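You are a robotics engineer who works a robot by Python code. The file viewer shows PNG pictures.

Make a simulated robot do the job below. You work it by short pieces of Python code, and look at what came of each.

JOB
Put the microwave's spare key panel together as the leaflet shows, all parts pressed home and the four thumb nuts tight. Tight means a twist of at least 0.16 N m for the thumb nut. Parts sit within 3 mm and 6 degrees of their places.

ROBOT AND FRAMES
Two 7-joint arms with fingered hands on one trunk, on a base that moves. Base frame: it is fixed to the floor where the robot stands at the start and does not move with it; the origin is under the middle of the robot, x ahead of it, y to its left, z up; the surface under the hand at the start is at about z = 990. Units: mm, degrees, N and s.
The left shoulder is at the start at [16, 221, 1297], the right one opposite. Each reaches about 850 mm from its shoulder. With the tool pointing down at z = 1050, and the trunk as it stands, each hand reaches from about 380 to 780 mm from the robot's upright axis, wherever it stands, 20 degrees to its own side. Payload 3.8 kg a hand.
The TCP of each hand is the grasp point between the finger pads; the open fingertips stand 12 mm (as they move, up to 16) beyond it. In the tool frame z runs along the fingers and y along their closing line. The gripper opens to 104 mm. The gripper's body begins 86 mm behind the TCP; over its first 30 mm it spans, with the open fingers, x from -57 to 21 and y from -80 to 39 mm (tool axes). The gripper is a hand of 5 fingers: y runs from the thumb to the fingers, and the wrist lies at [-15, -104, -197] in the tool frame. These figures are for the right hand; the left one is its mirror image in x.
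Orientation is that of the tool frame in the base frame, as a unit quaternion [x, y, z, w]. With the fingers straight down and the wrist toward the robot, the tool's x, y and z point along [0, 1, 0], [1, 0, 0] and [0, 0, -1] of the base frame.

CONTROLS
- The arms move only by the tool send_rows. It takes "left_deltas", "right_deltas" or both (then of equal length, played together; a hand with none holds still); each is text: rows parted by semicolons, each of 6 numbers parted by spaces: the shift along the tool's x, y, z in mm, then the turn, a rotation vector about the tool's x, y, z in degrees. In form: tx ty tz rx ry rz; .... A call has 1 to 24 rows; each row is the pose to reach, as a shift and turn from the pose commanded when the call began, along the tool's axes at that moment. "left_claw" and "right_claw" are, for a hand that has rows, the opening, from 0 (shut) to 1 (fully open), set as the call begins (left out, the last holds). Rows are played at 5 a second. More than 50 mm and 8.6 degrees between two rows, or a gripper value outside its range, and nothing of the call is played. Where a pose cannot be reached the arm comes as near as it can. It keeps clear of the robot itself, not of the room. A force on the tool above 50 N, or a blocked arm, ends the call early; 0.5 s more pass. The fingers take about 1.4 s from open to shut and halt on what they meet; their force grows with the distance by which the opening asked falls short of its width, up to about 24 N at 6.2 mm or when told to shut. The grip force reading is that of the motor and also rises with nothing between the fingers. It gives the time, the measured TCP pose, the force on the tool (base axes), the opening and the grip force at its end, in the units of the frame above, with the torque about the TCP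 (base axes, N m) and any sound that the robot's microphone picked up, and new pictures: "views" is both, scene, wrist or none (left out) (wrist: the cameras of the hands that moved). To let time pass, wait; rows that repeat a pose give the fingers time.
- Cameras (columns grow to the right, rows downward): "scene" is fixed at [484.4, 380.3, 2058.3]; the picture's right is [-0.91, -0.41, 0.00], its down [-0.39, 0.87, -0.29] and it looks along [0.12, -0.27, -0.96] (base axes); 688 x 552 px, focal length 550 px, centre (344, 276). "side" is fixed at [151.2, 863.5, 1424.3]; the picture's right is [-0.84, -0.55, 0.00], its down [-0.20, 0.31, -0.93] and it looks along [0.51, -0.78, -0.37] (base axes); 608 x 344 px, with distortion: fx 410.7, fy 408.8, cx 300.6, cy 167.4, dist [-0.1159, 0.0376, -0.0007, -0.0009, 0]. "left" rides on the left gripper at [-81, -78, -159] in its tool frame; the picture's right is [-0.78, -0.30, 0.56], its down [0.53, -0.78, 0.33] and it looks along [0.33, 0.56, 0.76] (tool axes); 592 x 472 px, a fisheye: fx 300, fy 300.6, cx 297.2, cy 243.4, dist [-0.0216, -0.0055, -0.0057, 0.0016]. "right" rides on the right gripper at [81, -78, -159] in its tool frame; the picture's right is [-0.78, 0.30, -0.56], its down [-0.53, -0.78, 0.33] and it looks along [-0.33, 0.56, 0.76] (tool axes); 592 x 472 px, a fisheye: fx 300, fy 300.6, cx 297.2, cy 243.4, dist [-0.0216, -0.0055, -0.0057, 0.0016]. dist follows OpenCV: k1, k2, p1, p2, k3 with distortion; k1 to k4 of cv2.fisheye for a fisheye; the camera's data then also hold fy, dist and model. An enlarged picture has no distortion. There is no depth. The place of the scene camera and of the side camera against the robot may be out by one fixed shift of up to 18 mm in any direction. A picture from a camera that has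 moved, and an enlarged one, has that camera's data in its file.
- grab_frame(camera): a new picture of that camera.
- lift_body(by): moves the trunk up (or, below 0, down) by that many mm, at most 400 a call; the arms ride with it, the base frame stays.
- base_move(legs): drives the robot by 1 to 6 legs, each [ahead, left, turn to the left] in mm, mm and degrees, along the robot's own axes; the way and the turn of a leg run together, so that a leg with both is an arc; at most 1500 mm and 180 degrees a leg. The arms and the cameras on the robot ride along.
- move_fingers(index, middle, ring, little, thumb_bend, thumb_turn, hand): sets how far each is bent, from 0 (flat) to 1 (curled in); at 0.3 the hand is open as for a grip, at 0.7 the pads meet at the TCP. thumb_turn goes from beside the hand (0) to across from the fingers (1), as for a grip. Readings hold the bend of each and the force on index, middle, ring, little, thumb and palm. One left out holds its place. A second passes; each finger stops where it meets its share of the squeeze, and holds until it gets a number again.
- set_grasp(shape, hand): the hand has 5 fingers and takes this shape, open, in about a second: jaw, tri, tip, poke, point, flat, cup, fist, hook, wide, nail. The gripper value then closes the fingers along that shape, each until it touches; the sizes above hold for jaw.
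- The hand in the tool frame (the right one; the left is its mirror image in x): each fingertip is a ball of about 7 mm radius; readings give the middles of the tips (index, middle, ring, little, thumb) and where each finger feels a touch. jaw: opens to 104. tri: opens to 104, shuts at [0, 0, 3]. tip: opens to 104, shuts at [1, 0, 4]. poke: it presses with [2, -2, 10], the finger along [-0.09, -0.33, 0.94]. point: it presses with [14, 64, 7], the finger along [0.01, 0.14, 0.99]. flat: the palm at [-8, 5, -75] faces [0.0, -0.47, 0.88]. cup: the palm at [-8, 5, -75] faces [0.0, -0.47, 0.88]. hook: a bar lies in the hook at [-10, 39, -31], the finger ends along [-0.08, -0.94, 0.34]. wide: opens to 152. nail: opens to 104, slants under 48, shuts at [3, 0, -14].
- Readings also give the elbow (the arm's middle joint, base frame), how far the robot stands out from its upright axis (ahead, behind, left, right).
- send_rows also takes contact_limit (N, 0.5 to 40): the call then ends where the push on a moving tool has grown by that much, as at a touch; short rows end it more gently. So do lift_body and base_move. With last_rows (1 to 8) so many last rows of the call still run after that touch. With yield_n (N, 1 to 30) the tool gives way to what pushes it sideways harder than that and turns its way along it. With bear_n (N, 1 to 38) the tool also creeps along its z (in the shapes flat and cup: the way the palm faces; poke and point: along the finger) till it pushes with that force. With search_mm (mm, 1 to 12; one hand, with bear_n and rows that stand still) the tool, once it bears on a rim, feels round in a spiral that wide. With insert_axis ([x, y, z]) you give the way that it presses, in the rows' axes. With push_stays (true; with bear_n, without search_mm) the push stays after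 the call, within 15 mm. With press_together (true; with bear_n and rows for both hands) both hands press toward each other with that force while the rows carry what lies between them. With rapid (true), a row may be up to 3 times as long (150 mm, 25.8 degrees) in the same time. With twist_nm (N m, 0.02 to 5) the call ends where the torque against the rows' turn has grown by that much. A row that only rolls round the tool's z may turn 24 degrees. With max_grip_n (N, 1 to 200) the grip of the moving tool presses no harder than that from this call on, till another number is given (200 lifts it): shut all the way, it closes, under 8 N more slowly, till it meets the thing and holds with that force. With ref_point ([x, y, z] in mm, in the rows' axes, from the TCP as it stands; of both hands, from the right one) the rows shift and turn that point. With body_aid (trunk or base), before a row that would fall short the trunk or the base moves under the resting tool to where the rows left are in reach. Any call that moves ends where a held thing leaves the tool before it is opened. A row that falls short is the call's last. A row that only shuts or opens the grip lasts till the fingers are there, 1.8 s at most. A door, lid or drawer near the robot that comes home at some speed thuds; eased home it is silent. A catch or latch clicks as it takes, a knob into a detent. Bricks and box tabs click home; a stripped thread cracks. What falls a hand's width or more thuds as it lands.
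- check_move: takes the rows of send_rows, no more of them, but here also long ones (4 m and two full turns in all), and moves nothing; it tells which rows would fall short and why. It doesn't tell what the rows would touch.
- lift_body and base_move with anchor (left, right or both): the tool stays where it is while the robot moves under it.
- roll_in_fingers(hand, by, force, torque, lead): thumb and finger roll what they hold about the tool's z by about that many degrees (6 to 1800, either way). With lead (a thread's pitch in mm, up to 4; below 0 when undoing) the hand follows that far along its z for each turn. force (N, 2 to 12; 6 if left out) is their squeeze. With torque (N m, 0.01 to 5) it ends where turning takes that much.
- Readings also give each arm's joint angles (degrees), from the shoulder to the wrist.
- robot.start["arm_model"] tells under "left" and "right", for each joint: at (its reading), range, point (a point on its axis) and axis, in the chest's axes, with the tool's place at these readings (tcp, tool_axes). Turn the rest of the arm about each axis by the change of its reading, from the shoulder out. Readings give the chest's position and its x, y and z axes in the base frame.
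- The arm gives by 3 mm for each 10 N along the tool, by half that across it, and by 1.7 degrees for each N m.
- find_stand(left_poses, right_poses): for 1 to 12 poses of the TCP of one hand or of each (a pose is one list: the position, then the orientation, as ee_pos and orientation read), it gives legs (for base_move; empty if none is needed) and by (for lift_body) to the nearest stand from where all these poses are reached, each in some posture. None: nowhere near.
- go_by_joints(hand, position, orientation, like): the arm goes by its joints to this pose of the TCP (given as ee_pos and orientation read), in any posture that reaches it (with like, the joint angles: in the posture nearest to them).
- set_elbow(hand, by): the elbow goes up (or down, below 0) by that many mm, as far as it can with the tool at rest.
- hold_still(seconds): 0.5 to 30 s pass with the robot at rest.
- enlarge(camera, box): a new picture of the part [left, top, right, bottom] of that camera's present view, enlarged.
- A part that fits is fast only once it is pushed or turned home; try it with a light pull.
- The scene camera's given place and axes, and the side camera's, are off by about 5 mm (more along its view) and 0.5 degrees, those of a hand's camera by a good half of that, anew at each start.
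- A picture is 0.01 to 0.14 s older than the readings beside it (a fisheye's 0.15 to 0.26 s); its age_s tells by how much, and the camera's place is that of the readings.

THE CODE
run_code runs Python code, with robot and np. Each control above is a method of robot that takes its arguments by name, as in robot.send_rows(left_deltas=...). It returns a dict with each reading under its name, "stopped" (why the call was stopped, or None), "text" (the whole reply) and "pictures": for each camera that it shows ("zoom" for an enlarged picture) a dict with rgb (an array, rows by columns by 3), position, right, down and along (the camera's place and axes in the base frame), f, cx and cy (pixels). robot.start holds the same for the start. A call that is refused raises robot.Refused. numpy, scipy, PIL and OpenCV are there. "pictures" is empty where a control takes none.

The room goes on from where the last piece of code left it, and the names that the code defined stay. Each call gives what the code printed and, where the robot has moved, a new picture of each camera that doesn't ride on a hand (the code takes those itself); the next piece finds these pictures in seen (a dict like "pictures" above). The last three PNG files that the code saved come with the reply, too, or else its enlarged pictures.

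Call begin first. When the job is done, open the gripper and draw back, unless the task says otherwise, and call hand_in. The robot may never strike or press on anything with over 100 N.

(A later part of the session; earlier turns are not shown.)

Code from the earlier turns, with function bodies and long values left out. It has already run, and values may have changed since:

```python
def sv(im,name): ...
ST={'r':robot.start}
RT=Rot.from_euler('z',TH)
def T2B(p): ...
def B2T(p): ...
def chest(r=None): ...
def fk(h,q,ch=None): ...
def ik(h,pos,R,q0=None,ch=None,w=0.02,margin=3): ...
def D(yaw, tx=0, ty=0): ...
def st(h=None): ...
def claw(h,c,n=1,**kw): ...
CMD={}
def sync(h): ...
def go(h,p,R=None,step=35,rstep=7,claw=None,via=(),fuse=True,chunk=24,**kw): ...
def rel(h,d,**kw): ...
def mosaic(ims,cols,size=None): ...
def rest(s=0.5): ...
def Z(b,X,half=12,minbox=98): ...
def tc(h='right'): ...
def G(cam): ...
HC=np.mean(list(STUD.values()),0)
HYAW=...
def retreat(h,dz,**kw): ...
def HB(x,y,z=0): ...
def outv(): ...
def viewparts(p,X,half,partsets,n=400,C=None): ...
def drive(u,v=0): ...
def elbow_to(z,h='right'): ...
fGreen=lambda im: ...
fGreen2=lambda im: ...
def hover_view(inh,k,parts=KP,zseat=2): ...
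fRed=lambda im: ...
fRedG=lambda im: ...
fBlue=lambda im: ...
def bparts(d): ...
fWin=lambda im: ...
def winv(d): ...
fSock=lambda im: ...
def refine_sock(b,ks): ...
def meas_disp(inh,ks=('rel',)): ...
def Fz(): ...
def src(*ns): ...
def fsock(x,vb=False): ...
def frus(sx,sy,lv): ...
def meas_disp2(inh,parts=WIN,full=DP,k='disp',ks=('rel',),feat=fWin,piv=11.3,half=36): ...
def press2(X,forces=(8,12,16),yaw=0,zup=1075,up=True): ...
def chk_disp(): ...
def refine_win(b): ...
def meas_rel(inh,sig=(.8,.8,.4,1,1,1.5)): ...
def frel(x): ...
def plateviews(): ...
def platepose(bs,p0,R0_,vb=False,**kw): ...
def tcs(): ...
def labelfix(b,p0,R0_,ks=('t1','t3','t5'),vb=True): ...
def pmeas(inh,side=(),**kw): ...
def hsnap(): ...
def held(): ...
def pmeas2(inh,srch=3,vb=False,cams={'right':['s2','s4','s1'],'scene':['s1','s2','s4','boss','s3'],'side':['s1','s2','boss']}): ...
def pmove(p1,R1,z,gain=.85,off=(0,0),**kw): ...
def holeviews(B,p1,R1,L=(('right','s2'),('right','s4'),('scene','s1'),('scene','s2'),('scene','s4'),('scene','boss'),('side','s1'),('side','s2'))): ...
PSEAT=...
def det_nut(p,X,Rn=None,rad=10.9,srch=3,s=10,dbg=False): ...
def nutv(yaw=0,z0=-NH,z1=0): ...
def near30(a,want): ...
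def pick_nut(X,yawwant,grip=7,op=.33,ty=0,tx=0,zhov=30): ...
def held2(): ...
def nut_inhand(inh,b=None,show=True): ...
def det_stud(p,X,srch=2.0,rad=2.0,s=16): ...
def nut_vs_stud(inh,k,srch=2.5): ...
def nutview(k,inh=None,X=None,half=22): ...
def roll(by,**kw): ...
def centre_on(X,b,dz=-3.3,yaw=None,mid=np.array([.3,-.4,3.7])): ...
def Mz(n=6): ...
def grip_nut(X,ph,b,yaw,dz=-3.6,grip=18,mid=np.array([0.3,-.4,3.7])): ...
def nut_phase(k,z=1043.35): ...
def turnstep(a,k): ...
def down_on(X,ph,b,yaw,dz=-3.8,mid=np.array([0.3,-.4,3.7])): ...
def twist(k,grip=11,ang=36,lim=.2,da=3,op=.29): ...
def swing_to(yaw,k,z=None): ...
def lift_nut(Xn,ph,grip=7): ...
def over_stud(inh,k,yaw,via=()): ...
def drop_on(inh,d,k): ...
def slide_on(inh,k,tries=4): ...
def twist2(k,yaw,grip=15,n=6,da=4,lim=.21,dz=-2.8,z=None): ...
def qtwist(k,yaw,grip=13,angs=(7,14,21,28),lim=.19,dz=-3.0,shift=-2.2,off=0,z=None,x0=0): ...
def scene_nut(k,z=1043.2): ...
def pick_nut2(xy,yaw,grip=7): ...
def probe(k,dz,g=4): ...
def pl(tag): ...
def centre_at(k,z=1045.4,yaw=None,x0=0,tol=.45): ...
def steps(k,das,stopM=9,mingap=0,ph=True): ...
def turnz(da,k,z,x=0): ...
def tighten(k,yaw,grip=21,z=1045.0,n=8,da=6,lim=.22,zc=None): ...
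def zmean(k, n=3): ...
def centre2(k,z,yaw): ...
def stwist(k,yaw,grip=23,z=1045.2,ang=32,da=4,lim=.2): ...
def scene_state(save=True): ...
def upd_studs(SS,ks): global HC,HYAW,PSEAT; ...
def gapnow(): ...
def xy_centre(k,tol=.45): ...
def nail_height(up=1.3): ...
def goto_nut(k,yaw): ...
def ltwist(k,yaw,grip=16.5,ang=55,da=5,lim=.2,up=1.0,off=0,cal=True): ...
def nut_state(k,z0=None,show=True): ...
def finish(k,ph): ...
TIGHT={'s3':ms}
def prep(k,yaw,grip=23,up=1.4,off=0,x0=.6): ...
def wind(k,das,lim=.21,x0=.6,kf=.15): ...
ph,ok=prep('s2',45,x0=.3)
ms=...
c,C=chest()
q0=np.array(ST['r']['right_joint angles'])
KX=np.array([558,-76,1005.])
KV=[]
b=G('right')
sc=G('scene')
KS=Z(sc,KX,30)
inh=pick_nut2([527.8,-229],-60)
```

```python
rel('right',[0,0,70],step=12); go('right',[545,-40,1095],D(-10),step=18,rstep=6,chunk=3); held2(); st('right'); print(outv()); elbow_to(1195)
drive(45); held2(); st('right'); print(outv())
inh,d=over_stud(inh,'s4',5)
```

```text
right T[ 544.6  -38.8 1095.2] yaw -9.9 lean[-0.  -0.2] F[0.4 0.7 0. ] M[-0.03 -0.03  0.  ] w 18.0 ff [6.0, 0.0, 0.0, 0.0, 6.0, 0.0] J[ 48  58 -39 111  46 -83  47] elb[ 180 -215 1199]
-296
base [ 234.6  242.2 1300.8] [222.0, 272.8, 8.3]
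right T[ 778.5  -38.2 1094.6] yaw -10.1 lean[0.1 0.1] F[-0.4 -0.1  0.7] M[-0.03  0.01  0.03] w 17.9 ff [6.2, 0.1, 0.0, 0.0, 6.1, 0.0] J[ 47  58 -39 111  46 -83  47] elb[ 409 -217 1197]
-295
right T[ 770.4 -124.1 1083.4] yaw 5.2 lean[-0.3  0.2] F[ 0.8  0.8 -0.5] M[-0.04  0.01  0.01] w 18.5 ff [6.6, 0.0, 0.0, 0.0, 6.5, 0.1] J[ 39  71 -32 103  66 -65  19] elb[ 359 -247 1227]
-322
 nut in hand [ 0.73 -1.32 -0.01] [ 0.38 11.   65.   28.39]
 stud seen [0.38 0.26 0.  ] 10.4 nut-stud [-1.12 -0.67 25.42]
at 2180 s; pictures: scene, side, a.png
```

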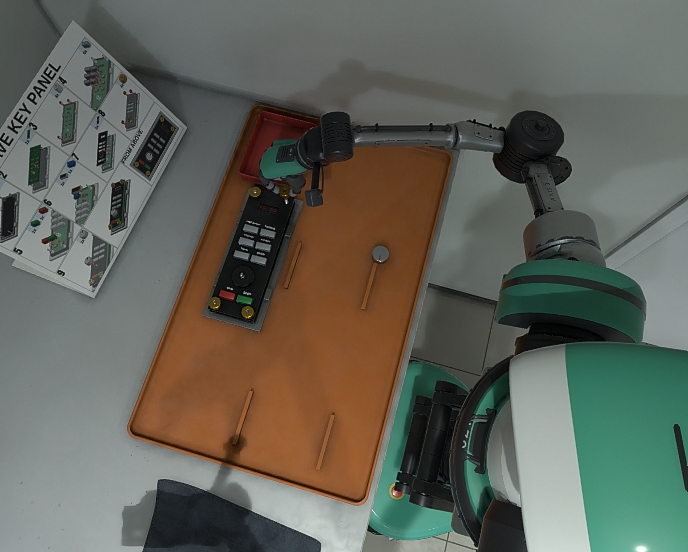

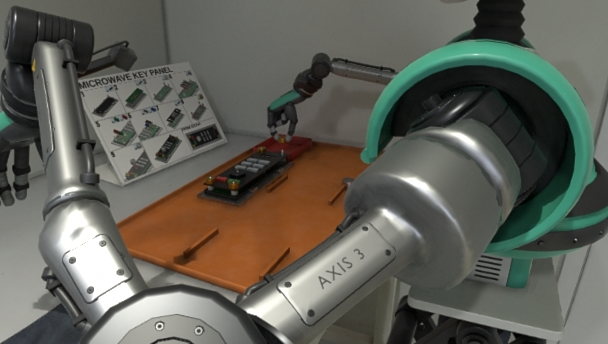

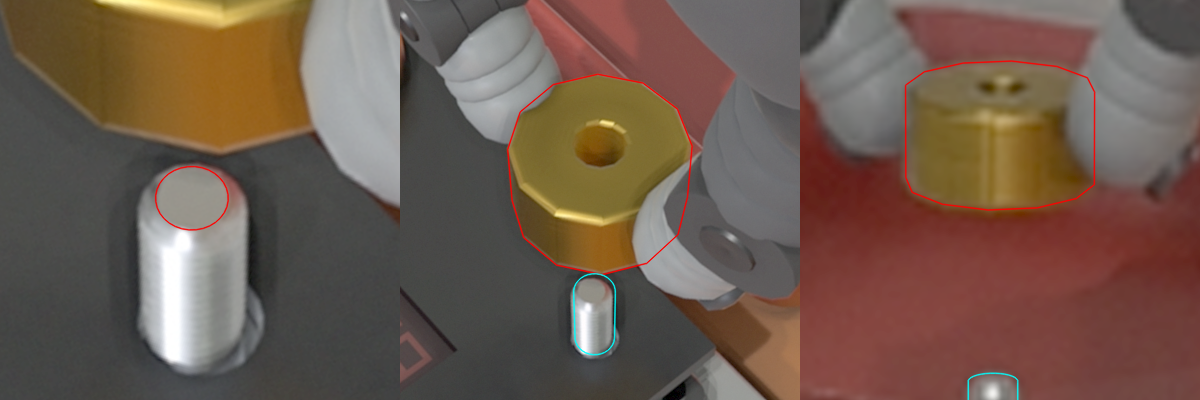

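```python
inh,dep=drop_on(inh,d,'s4')
if dep>-9.3: inh,dep=slide_on(inh,'s4')
if dep<-9:
    r=roll(840,force=6,lead=1.1); st('right'); tc(); X,ph,b=nut_state('s4',1044.0); print(outv())
```

```text
nut in hand [ 0.75 -1.31 -0.01] [ 0.38 11.   66.   29.57]
 stud seen [ 0.3  -0.46  0.  ] 11.2 nut-stud [-0.25  1.02 25.19]
STOPPED: stopped in row 19 (right hand): the force on the tool changed by as much as was asked; the commanded pose now lies on the row's line, as far along as the tool got
 w 18.5 ff [4.7, 0.1, 0.0, 0.0, 5.2, 0.0] touch [[0.9, 9.6, 2.5], None, None, None, [1.0, -11.8, 2.0]] tips [[0.9, 13.1, 2.8], [-7.5, -1.7, -58.4], [1.0, -15.5, 1.9]] F [-0.29 -0.27  1.14]
 depth -9.7
 nut in hand [ 0.73 -1.37 -0.01] [ 0.25 11.13 50.    2.74]
 nut-stud top [-0.26  0.9  -9.66]
['time_s: 2226.9', 'fingers rolled: 844.0', 'strokes: 20'] [ 0.01 -0.02 -0.01]
right T[ 772.3 -123.4 1045.8] yaw 5.2 lean[-0.2  0.2] F[ 0.5  0.1 -0.5] M[-0.01 -0.02  0.02] w 21.5 ff [0.0, 0.0, 0.0, 0.1, 0.3, 0.1] J[ 36  70 -34 102  63 -60  20] elb[ 358 -246 1218]
 w 21.5 ff [0.0, 0.0, 0.0, 0.1, 0.3, 0.1] touch [None, None, None, None, [-0.8, -14.1, 3.2]] tips [[0.8, 18.0, 4.2], [-8.8, -3.5, -47.7], [1.0, -20.5, 2.9]] F [-0.29 -0.51 -0.13]
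 nut s4 outline z 1043.99 lateral [0.14 0.16] phase 26.9 inl 82 stud [ 0.53 -0.88] 13.3
-320
at 2228 s; pictures: scene, side, a.png
```

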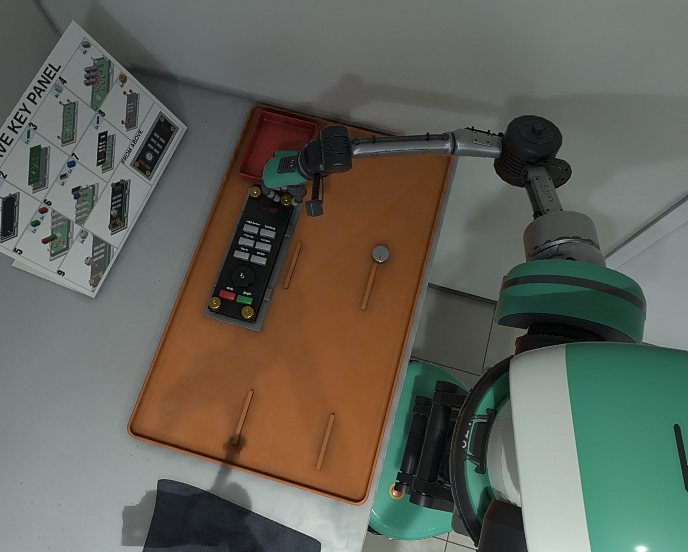

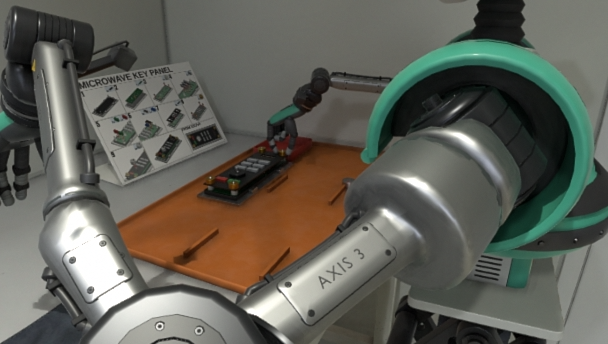

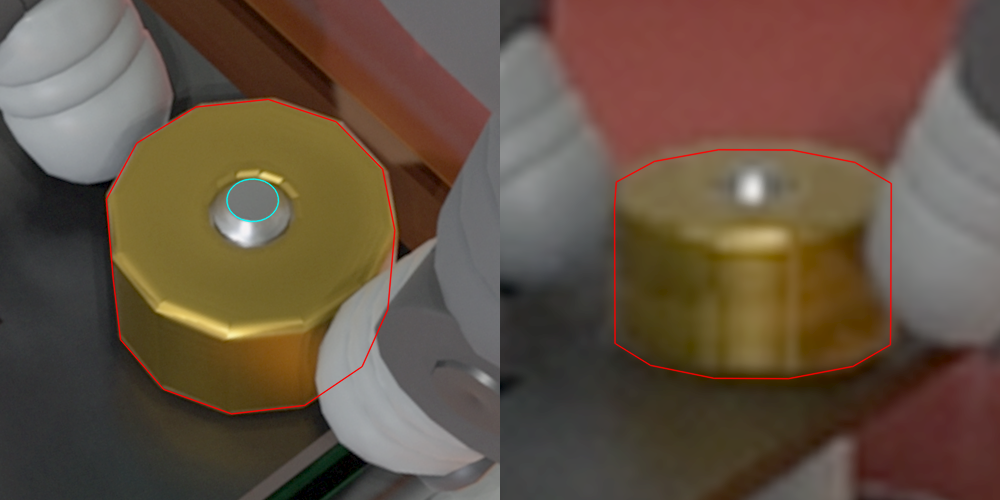

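```python
claw('right',.29,2); xy_centre('s4'); nail_height(1.6); r=roll(130,force=6); X,ph,b=nut_state('s4')
claw('right',.29,2); ph,ok=prep('s4',30,grip=16,x0=.3); print(outv())
if ok: ms=wind('s4',[8]*9,lim=.13,x0=.3)
finish('s4',ph); st('right')
```

```text
nail contact cmd z 1044.8 read 1043.5 F 1.1
['time_s: 2246.2', 'fingers rolled: 129.0', 'strokes: 4'] [ 0.01 -0.    0.03]
 nut s4 outline z 1043.49 lateral [0.15 0.17] phase 25.1 inl 82 stud [ 0.95 -0.19] 13.1
 nail contact cmd z 1043.4 read 1044.9 F 1.0
 nut in tool [ 0.12 -0.47  1.57]
 grip [ 771.5 -122.6 1045.3] cmd [ 771.6 -123.9 1044.8] gap 31.9 [[4.3, 14.9, 3.3], [-1.4, -17.0, 3.2]] w 16.6 gf 15.7 15.0 14.7 F [ 0.2 -1.   0.2] M [ 0.05 -0.09 -0.02]
-319
   17.6 Mz 0.02 Ftool [-4.   0.2 -0.2] 15.1 14.7 [[4.3, 14.9, 3.3], [-0.1, -17.0, 3.2]] gap 31.9 (28.7, 56)
   9.4 Mz 0.02 Ftool [-5.1 -1.1  0.4] 14.5 14.4 [[3.8, 14.0, 3.7], [2.5, -16.9, 2.5]] gap 30.9 (16.3, 56)
   1.2 Mz 0.05 Ftool [-4.9  0.5 -0.3] 15.4 13.8 [[4.4, 15.5, 3.9], [2.5, -16.9, 2.5]] gap 32.4 (5.6, 59)
   -6.9 Mz 0.01 Ftool [-6.9  0.3 -0.1] 15.0 14.2 [[3.4, 15.1, 3.7], [2.5, -16.9, 2.5]] gap 32.0 (27.3, 57)
   -14.6 Mz 0.01 Ftool [-6.3  2.1  0.3] 16.0 13.0 [[2.1, 15.3, 4.0], [5.2, -15.7, 3.0]] gap 31.0 (13.0, 57)
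   -22.9 Mz 0.01 Ftool [-2.9  2.6  0.5] 15.3 12.2 [[2.1, 15.3, 4.0], [4.0, -16.2, 2.2]] gap 31.5 (0.2, 55)
   -30.7 Mz 0.06 Ftool [-3.3  4.   0. ] 15.8 11.8 [[2.1, 15.3, 4.0], [4.0, -16.2, 2.2]] gap 31.5 (23.0, 59)
   -38.8 Mz 0.05 Ftool [-3.   4.2  0.3] 15.7 12.1 [[2.1, 15.3, 4.0], [3.0, -15.8, 2.2]] gap 31.1 (17.9, 59)
   -46.6 Mz 0.04 Ftool [-2.3  4.3  0.7] 16.3 11.7 [[0.7, 15.7, 3.5], [3.0, -15.8, 2.2]] gap 31.5 (5.4, 57)
 nut s4 outline z 1043.23 lateral [-0.03  0.  ] phase 5.6 inl 75 stud [-0.41  0.29] 14.3
 turned cw (mod 30) 19.3
right T[ 771.2 -121.1 1044.9] yaw -46.4 lean[-0.1 -0.4] F[ 0.3  0.8 -0.2] M[0. 0. 0.] w 29.5 ff [0.0, 0.0, 0.1, 0.0, 0.0, 0.1] J[ 42  56 -38 104  30 -95  74] elb[ 405 -211 1183]
at 2278 s; pictures: scene, side, a.png
```

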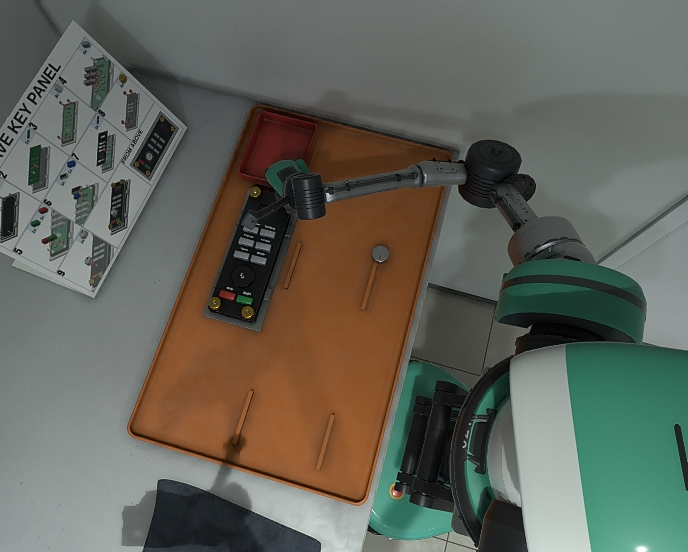

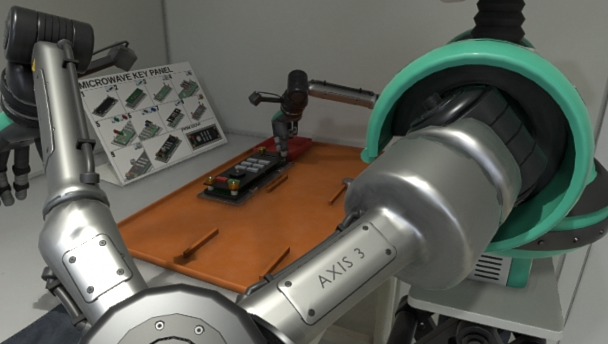

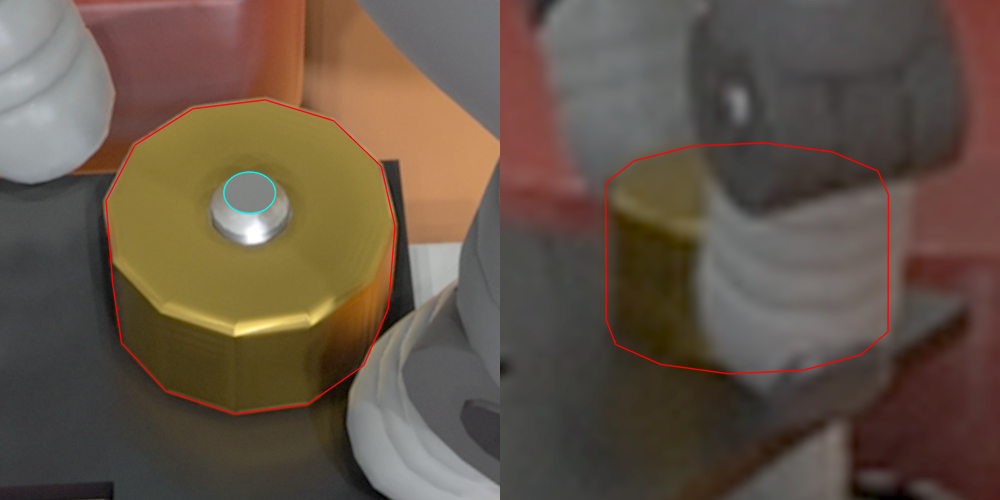

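```python
rest(); sync('right'); swing_to(-10,'s4',z=CMD['right'][0][2]+.8); xy_centre('s4'); nail_height(1.4); X,ph=xy_centre('s4'); print(round(ph,1),round(X[2],2))
for i in range(6):
    r=roll(30,force=8); X,ph2,b=nut_state('s4',show=False); print('  phase',round(ph2,1),'turned mod 30',round((ph-ph2+3)%30-3,1),'z',round(X[2],2)); ph=ph2
    if r['stopped']: break
X,ph,b=nut_state('s4')
```

```text
nail contact cmd z 1044.4 read 1044.3 F 2.7
6.3 1043.27
['time_s: 2298.2', 'fingers rolled: 30.0', 'strokes: 2'] [-0.01 -0.03  0.03]
  phase 28.5 turned mod 30 7.8 z 1043.17
['time_s: 2309.1', 'fingers rolled: 30.0', 'strokes: 3'] [-0.01 -0.01  0.  ]
  phase 16.2 turned mod 30 12.3 z 1043.17
['time_s: 2319.6', 'fingers rolled: 29.0', 'strokes: 3'] [-0.04  0.02 -0.03]
  phase 8.9 turned mod 30 7.3 z 1043.12
STOPPED: it turns too hard, or the strokes slip, at about 0.13 N m
['time_s: 2327.9', 'fingers rolled: 23.0', 'strokes: 2', 'stopped: it turns too hard, or the strokes slip, at about 0.13 N m'] [0.   0.01 0.04]
  phase 6.9 turned mod 30 2.0 z 1043.06
 nut s4 outline z 1043.09 lateral [0.13 0.09] phase 7.7 inl 87 stud [-0.1   0.16] 9.4
at 2329 s; pictures: scene, side, a.png
```

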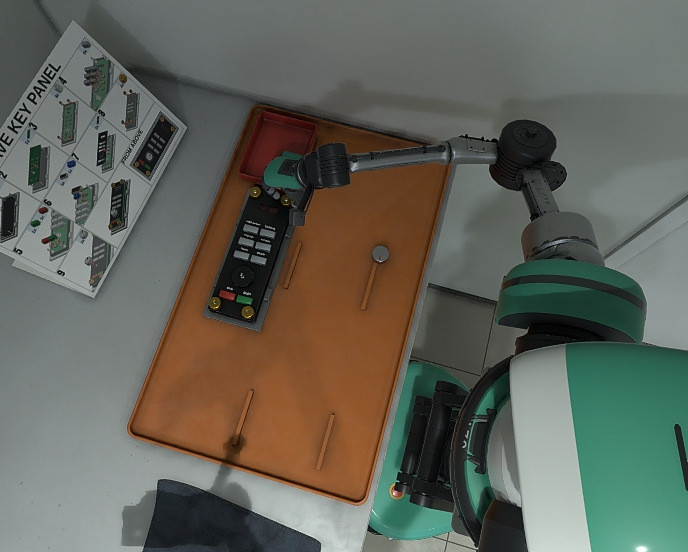

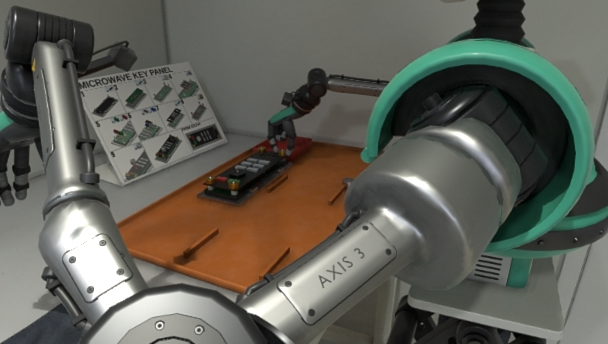

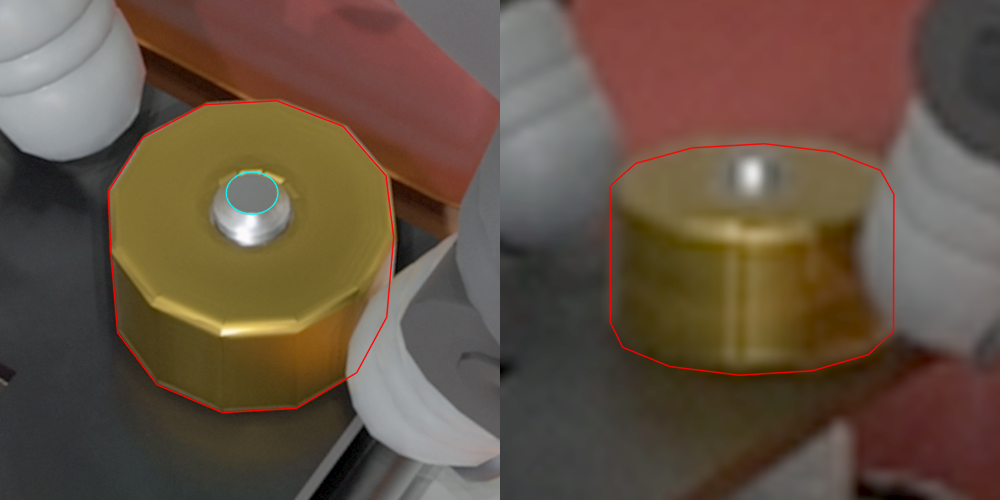

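```python
claw('right',.29,2); ph,ok=prep('s4',30,grip=23,x0=.3); print(ph,ok)
if ok: ms=wind('s4',[12,5,4,4,4,4,4,4,4,4,4],lim=.21,x0=.3)
finish('s4',ph)
```

```text
nail contact cmd z 1044.0 read 1044.1 F 2.6
 nut in tool [ 0.05 -0.67  1.98]
 grip [ 771.1 -121.7 1045.2] cmd [ 771.5 -121.  1045.4] gap 31.9 [[0.5, 14.0, 3.2], [0.8, -17.9, 2.4]] w 14.9 gf 22.9 21.8 21.0 F [ 0.8  0.  -0. ] M [ 0.02 -0.02 -0.02]
7.199972928912757 True
   25.3 Mz 0.09 Ftool [ 1.3 -1.2  0.2] 22.4 22.6 [[0.5, 14.0, 3.2], [-3.3, -16.9, 1.8]] gap 30.9 (6.9, 52)
   20.3 Mz 0.18 Ftool [ 1.5 -1.  -0.7] 22.8 23.0 [[1.8, 13.6, 4.6], [-1.9, -16.7, 1.9]] gap 30.3 (2.5, 54)
   16.1 Mz 0.16 Ftool [-0.5 -1.4  0.4] 22.9 23.1 [[1.8, 13.6, 4.6], [-0.9, -17.0, 2.7]] gap 30.6 (27.0, 59)
   12.4 Mz 0.19 Ftool [ 0.7  1.2 -0.1] 21.7 19.5 [[-0.3, 14.0, 4.3], [4.2, -17.0, 2.9]] gap 31.0 (22.1, 57)
   8.3 Mz 0.18 Ftool [3.6 0.8 0.1] 22.8 20.7 [[-0.3, 14.0, 4.3], [2.6, -16.6, 3.6]] gap 30.6 (17.1, 48)
   4.2 Mz 0.15 Ftool [5.3 0.7 0.7] 22.8 21.2 [[-0.3, 14.0, 4.3], [2.6, -16.6, 3.6]] gap 30.6 (13.9, 50)
   0.6 Mz 0.18 Ftool [ 5.7 -0.1  0.2] 23.7 21.9 [[-0.3, 14.0, 4.3], [1.2, -17.1, 2.6]] gap 31.1 (12.7, 52)
   -3.5 Mz 0.11 Ftool [ 4.3 -1.2 -0. ] 21.6 22.4 [[-0.3, 14.0, 4.3], [2.0, -16.4, 2.9]] gap 30.4 (13.1, 57)
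   -7.8 Mz 0.2 Ftool [ 4.6 -0.5  0.3] 22.0 23.2 [[-0.3, 14.0, 4.3], [1.3, -16.6, 2.9]] gap 30.6 (14.4, 58)
   -11.6 Mz 0.15 Ftool [ 6.5 -1.7  0.2] 22.6 23.9 [[-0.3, 14.0, 4.3], [0.1, -17.7, 3.1]] gap 31.7 (13.1, 59)
   -15.6 Mz 0.18 Ftool [ 7.9  0.2 -0.1] 24.8 22.9 [[-0.3, 13.2, 4.1], [-0.8, -17.7, 3.3]] gap 30.9 (13.9, 58)
 nut s4 outline z 1043.06 lateral [0.08 0.05] phase 15.8 inl 84 stud [0.04 0.5 ] 11.0
 turned cw (mod 30) 21.4
at 2357 s; pictures: scene, side, a.png
```

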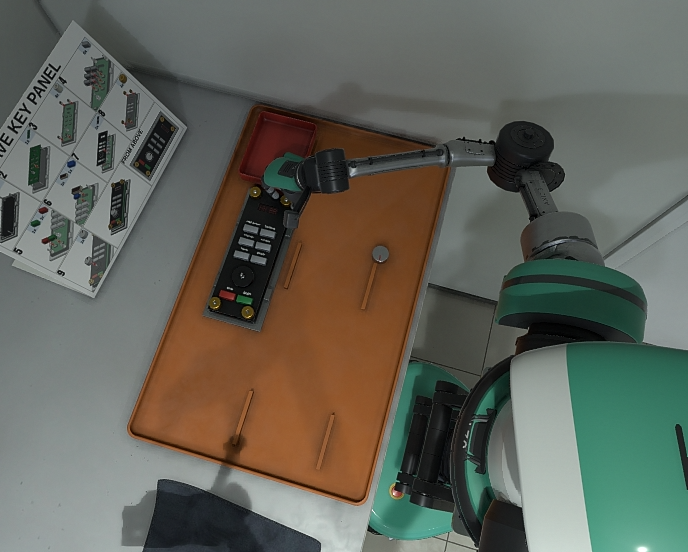

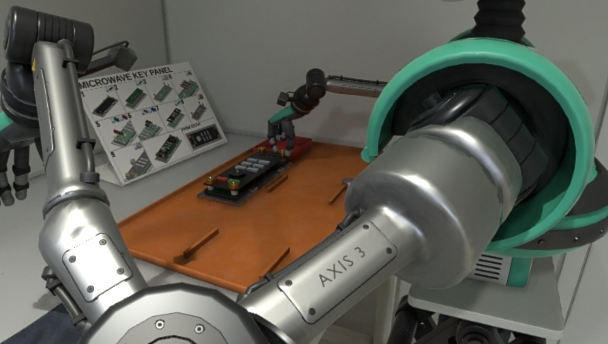

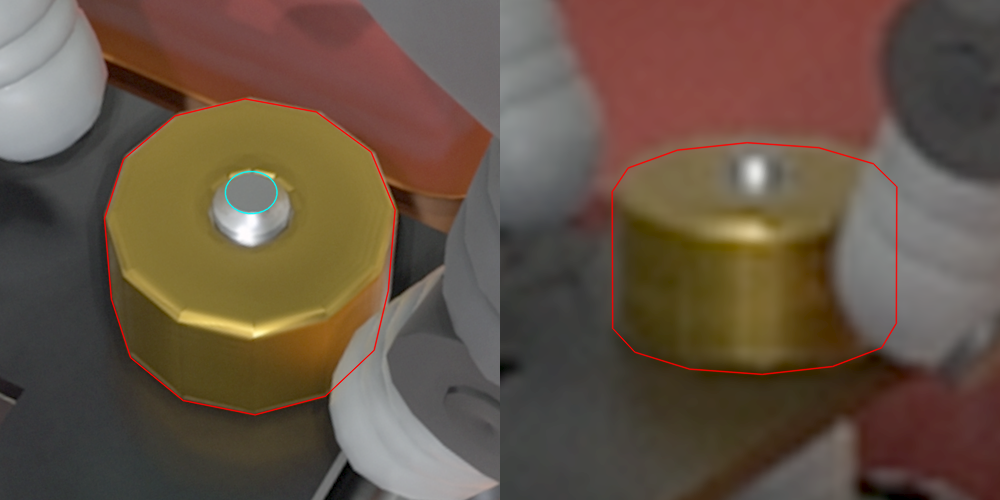

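```python
ph,ok=prep('s4',35,grip=25,x0=.3); print(ph,ok)
if ok: ms=wind('s4',[12,4,4,4,4,4,4,4],lim=.215,x0=.3)
finish('s4',ph)
```

```text
SHORT right 5.5 1.0
 nail contact cmd z 1043.1 read 1044.0 F 2.1
 nut in tool [ 0.75 -1.06  1.87]
 grip [ 769.9 -120.5 1046.3] cmd [ 771.1 -122.5 1044.5] gap 30.7 [[2.2, 13.7, 3.7], [-1.2, -17.0, 2.7]] w 15.6 gf 22.8 22.3 22.1 F [0.4 0.1 0.6] M [0.02 0.01 0.01]
15.7639295354425 True
   32.8 Mz 0.11 Ftool [ 3.4  1.  -0.5] 24.8 23.4 [[0.8, 13.6, 4.0], [-2.6, -16.6, 3.1]] gap 30.2 (13.4, 57)
   28.7 Mz 0.19 Ftool [2.5 0.1 0.3] 25.2 24.5 [[0.8, 13.6, 4.0], [-2.6, -16.6, 3.1]] gap 30.2 (12.6, 54)
   24.7 Mz 0.21 Ftool [ 2.6 -0.4  0. ] 25.4 25.0 [[0.8, 13.6, 4.0], [-2.2, -17.3, 3.2]] gap 30.9 (10.0, 55)
   20.9 Mz 0.17 Ftool [2.1 0.2 0. ] 25.3 25.1 [[0.8, 13.6, 4.0], [-2.2, -17.3, 3.2]] gap 30.9 (4.3, 59)
   16.7 Mz 0.25 Ftool [ 1.7 -0.1  0. ] 24.2 24.1 [[0.8, 13.6, 4.0], [0.0, -18.1, 3.2]] gap 31.7 (28.3, 51)
SHORT right 4.0 0.4
   12.3 Mz 0.14 Ftool [-3.4  0.6 -0.6] 20.4 21.9 [[0.8, 13.6, 4.0], [4.2, -17.7, 1.8]] gap 31.3 (27.3, 54)
   8.1 Mz 0.06 Ftool [-8.6 -3.7 -0.3] 19.2 23.1 [[-0.1, 12.7, 4.1], [2.4, -16.6, 2.6]] gap 29.3 (26.9, 58)
 nut s4 outline z 1043.25 lateral [0.11 0.16] phase 27.9 inl 88 stud [ 1.07 -0.19] 12.3
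 turned cw (mod 30) 17.8
at 2386 s; pictures: scene, side, a.png
```

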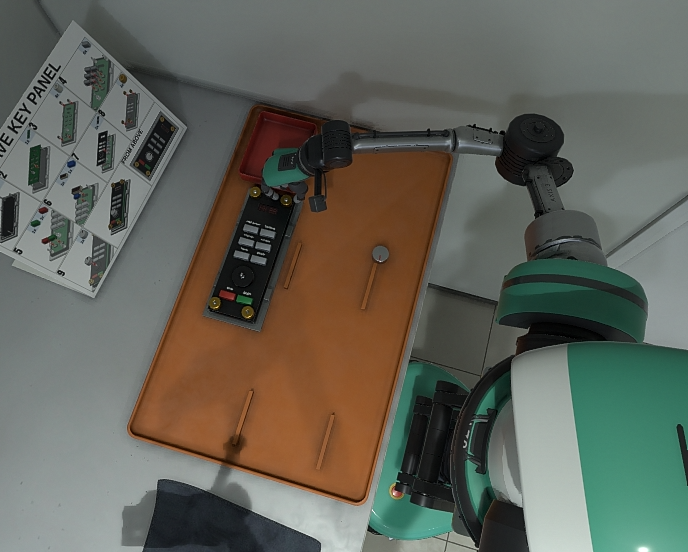

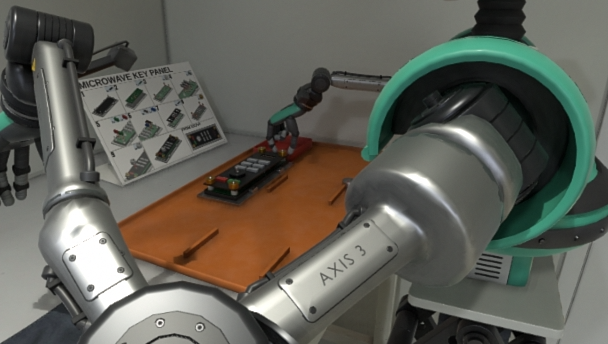

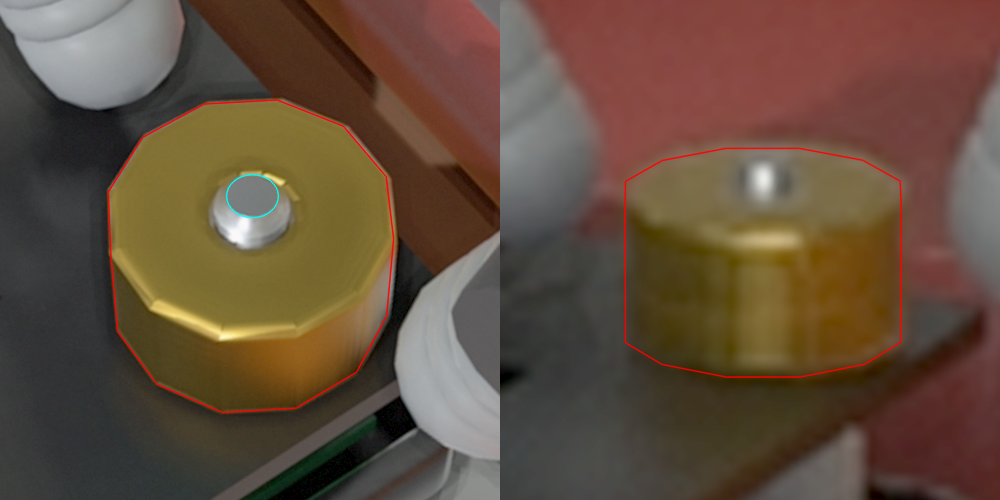

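```python
retreat('right',45); pl('up'); print(outv())
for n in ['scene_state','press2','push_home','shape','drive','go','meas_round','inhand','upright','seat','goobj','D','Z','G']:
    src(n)
```

```text
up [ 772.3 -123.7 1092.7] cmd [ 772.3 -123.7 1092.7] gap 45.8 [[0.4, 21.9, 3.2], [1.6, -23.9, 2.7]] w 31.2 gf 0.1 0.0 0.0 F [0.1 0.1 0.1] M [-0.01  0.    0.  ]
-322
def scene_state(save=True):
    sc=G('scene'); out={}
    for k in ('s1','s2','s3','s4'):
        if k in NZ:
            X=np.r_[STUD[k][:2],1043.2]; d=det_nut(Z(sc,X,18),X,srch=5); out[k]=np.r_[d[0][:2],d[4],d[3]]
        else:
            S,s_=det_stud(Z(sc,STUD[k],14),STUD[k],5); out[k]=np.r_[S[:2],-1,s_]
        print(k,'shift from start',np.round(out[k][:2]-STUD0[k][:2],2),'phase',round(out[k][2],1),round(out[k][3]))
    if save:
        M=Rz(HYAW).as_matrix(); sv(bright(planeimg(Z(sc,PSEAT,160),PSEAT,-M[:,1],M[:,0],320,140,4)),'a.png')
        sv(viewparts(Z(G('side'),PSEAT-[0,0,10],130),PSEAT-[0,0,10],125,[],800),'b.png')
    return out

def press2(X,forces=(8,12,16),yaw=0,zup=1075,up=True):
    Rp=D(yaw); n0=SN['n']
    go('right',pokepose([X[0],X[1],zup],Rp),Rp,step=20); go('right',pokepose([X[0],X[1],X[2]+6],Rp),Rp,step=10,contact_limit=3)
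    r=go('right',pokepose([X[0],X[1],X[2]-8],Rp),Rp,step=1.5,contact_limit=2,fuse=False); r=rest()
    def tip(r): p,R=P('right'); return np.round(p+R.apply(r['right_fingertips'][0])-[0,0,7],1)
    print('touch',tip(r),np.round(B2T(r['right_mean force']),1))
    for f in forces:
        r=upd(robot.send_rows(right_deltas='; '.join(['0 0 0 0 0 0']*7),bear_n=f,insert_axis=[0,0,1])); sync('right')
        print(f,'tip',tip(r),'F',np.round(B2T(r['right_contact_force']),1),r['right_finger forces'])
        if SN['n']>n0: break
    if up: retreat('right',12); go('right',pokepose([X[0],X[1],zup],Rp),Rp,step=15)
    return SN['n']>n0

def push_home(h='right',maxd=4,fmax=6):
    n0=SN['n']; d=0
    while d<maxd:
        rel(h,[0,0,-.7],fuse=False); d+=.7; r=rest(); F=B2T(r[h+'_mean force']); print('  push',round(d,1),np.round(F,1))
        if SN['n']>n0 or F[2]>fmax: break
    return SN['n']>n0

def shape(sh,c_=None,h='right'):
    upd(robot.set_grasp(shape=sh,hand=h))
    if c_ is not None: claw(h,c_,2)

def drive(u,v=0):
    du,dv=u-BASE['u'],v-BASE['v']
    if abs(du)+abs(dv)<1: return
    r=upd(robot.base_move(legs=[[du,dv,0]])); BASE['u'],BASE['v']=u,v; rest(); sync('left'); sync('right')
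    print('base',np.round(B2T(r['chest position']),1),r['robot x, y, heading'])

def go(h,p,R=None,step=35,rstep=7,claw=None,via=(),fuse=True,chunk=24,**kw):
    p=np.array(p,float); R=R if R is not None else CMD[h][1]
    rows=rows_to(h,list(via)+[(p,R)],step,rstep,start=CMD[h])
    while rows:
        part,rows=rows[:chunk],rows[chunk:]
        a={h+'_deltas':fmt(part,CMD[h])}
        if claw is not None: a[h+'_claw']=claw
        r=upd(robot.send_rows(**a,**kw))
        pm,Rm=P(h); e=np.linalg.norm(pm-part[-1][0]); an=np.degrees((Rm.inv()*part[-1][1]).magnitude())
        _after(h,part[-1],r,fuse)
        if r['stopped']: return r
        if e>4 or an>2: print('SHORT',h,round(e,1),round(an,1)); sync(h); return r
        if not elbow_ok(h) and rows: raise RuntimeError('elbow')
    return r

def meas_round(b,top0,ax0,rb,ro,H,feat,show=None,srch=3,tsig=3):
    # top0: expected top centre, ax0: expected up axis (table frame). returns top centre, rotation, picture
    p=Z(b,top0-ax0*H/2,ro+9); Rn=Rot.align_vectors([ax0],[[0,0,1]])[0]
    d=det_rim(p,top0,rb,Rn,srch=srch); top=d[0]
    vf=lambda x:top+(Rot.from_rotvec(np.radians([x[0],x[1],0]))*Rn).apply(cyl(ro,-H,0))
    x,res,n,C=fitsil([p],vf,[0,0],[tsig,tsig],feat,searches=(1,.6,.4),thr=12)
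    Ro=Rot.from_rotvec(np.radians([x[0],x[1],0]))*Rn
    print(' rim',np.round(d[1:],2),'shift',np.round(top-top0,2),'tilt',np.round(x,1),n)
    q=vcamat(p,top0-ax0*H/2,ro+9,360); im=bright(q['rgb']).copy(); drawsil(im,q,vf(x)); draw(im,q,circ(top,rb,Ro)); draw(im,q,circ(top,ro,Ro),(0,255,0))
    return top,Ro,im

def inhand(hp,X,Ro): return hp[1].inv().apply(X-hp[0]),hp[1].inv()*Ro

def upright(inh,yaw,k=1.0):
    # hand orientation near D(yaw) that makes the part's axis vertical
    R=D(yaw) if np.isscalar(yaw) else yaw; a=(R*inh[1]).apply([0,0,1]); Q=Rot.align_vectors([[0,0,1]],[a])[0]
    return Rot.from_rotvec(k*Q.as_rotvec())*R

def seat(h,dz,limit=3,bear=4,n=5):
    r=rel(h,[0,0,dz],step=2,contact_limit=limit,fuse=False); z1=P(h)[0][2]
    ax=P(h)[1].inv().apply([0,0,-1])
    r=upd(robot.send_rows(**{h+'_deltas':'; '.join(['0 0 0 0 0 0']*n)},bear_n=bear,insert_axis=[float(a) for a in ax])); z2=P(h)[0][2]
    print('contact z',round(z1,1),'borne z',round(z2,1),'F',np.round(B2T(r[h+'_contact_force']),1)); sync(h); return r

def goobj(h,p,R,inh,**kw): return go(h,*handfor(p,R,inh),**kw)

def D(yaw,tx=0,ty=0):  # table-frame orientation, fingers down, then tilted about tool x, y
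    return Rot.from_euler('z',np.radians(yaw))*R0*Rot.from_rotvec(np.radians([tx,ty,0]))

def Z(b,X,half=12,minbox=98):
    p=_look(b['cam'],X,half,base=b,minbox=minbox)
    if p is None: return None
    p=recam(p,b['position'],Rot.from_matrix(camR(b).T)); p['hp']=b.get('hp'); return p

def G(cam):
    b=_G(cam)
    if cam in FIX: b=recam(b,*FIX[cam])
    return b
at 2388 s; pictures: scene, side
```

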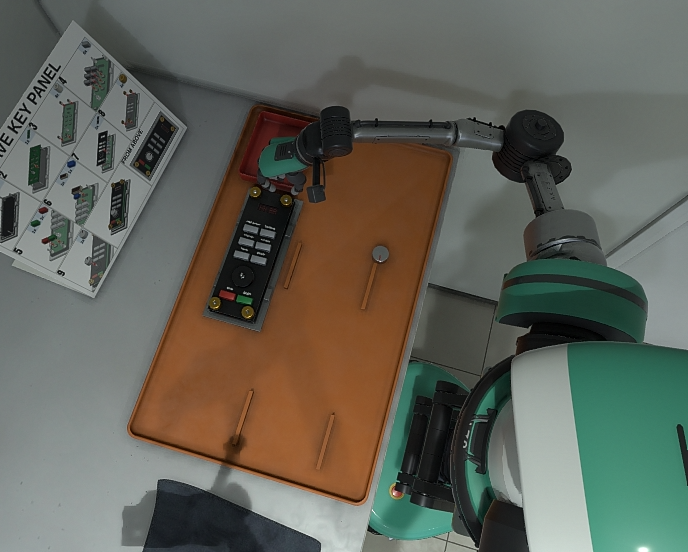

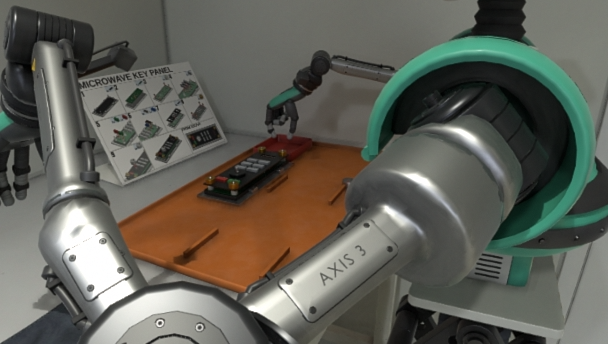

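```python
o=scene_state(); print(o); print(HC,HYAW,PSEAT)
r=robot.enlarge(camera='scene',box=[115,100,195,190]); 
from PIL import Image
Image.fromarray(r['pictures']['zoom']['rgb']).save('c.png')
```

```text
s1 shift from start [-2.33 -0.21] phase 22.3 91
s2 shift from start [-2.59 -0.17] phase 5.0 66
s3 shift from start [-3.61 -0.31] phase 18.6 88
s4 shift from start [-3.48 -0.04] phase 27.0 79
{'s1': array([835.91 , 119.216,  22.313,  91.   ]), 's2': array([770.039, 119.147,   5.004,  66.   ]), 's3': array([ 836.06 , -122.543,   18.635,   88.   ]), 's4': array([ 770.182, -122.465,   27.032,   79.   ])}
(np.float64(803.0045542039495), np.float64(-1.7671584108179132)) 0.06602867800199695 [ 803.005   -1.767 1031.8  ]
at 2388 s; pictures: a.png, b.png, c.png
```

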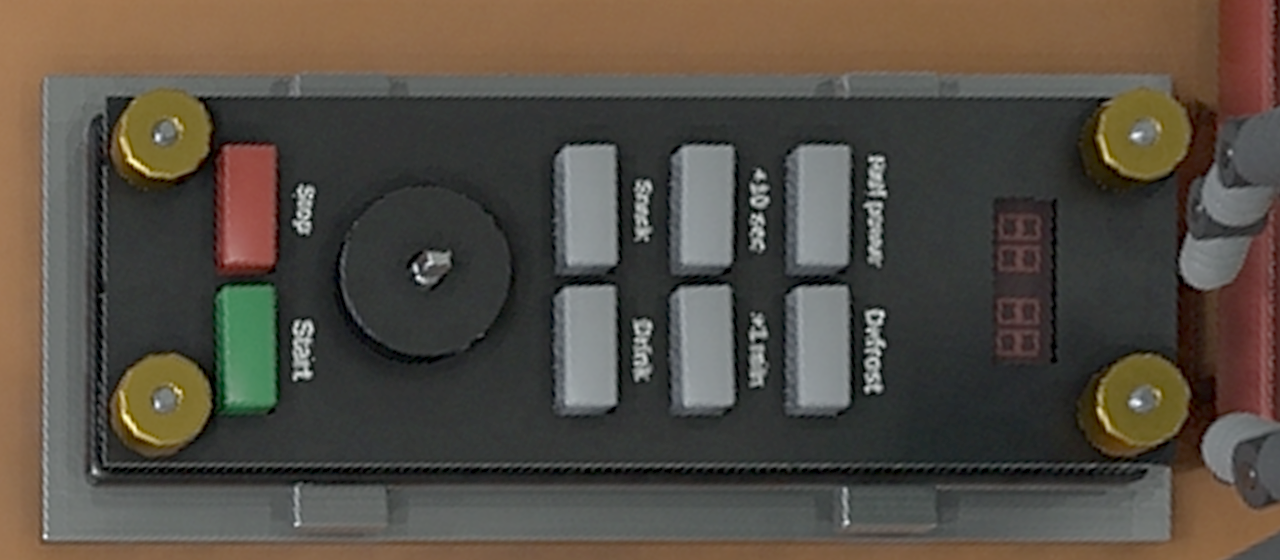

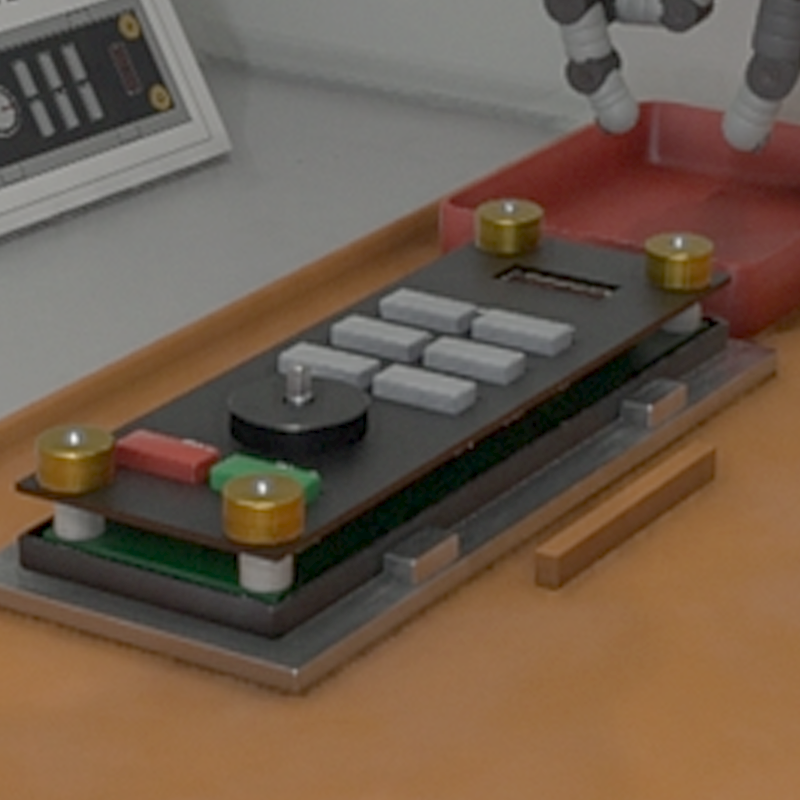

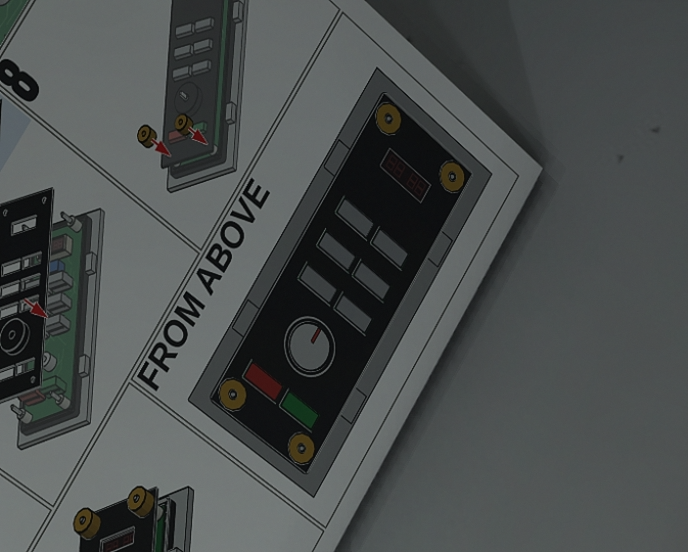

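```python
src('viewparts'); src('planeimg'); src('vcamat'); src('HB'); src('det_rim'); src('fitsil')
go('right',[790,20,1095],D(0),step=25,rstep=6,chunk=4); rest(); pl('x')
b=G('right'); SH=np.r_[HB(0,56)[:2],1051]
print(SH,b['position'])
sv(viewparts(Z(b,SH-[0,0,5],14),SH-[0,0,5],12,[],700),'a.png'); sv(b['rgb'],'b.png')
```

```text
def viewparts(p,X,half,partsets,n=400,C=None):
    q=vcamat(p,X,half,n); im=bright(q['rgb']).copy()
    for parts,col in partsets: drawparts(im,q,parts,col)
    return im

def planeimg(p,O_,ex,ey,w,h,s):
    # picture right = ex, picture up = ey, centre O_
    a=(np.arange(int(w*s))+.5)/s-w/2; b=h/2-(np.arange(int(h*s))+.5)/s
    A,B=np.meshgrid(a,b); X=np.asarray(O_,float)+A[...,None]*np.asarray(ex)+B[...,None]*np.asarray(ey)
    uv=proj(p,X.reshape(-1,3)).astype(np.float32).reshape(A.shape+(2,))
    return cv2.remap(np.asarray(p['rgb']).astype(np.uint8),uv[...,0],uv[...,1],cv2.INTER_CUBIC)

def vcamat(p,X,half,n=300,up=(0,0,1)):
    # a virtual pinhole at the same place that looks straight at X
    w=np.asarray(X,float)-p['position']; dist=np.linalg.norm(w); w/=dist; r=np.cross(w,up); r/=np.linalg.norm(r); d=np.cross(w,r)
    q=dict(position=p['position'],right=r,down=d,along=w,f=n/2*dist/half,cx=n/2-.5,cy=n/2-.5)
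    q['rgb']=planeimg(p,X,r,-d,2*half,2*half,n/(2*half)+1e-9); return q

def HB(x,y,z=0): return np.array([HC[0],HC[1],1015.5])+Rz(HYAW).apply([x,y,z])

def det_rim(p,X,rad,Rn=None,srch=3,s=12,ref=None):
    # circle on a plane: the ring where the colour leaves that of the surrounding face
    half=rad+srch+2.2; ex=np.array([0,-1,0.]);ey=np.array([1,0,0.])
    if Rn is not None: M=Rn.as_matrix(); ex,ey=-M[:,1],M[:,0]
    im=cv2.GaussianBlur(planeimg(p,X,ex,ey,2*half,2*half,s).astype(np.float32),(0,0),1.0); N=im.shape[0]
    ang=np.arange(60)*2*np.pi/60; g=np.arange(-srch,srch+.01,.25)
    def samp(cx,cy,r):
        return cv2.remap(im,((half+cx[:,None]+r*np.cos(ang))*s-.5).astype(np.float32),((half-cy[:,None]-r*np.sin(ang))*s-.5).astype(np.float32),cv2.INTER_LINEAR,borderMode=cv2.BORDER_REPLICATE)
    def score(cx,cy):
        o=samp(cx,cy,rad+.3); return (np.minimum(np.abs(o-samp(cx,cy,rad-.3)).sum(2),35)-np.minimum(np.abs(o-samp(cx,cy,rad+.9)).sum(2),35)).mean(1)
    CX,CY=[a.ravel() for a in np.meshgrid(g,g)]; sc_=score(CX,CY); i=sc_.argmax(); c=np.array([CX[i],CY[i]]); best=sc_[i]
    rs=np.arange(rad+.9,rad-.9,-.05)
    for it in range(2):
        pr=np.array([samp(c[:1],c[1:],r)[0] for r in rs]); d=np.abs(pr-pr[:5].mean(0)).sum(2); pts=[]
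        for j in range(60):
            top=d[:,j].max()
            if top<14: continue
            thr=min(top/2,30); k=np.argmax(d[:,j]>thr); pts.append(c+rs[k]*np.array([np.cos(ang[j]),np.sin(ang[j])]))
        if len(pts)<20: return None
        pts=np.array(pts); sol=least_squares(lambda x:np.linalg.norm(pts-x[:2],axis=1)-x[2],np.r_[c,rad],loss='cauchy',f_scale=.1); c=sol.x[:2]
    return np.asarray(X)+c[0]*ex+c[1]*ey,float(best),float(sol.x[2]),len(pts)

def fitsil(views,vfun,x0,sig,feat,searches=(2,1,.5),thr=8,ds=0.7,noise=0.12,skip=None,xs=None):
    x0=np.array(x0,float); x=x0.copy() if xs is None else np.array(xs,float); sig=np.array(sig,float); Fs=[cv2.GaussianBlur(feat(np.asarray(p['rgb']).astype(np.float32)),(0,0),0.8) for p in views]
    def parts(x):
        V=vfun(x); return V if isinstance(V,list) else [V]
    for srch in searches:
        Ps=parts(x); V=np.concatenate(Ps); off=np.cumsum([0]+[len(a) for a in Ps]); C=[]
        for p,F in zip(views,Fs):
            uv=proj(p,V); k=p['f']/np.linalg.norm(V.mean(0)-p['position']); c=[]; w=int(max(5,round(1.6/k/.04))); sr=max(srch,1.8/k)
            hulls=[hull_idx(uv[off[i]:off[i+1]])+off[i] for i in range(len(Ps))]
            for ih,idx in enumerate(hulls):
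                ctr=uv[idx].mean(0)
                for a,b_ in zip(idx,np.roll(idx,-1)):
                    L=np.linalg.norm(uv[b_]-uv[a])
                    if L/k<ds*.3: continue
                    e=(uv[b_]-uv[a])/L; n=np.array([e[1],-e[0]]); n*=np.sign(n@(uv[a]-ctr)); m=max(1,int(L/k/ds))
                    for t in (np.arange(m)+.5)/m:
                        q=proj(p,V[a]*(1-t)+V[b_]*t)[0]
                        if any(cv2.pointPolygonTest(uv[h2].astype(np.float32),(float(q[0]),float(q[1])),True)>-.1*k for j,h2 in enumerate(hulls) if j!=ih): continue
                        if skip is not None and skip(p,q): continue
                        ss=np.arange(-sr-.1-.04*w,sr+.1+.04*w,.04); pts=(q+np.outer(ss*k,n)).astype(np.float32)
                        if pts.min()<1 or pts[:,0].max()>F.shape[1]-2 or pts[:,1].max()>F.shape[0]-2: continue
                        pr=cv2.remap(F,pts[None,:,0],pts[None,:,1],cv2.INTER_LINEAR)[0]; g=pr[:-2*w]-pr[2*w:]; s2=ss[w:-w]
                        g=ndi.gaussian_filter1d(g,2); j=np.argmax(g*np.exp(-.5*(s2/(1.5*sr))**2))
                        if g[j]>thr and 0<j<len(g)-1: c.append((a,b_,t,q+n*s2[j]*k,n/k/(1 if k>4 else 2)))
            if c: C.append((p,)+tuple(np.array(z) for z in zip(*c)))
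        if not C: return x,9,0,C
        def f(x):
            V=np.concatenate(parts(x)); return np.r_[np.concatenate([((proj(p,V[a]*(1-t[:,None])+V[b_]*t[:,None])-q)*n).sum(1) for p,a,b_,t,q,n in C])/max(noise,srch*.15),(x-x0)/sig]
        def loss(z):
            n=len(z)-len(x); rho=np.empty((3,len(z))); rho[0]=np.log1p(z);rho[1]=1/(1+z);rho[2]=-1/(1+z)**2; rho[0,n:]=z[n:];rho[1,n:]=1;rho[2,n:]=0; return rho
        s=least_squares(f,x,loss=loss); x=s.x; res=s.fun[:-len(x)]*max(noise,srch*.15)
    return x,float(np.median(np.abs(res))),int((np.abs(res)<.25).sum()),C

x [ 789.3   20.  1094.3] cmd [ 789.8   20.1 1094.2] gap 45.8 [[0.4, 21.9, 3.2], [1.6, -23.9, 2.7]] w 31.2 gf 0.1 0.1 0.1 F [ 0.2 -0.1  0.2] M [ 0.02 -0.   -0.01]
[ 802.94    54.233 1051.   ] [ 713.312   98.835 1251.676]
at 2391 s; pictures: scene, side, a.png, b.png
```

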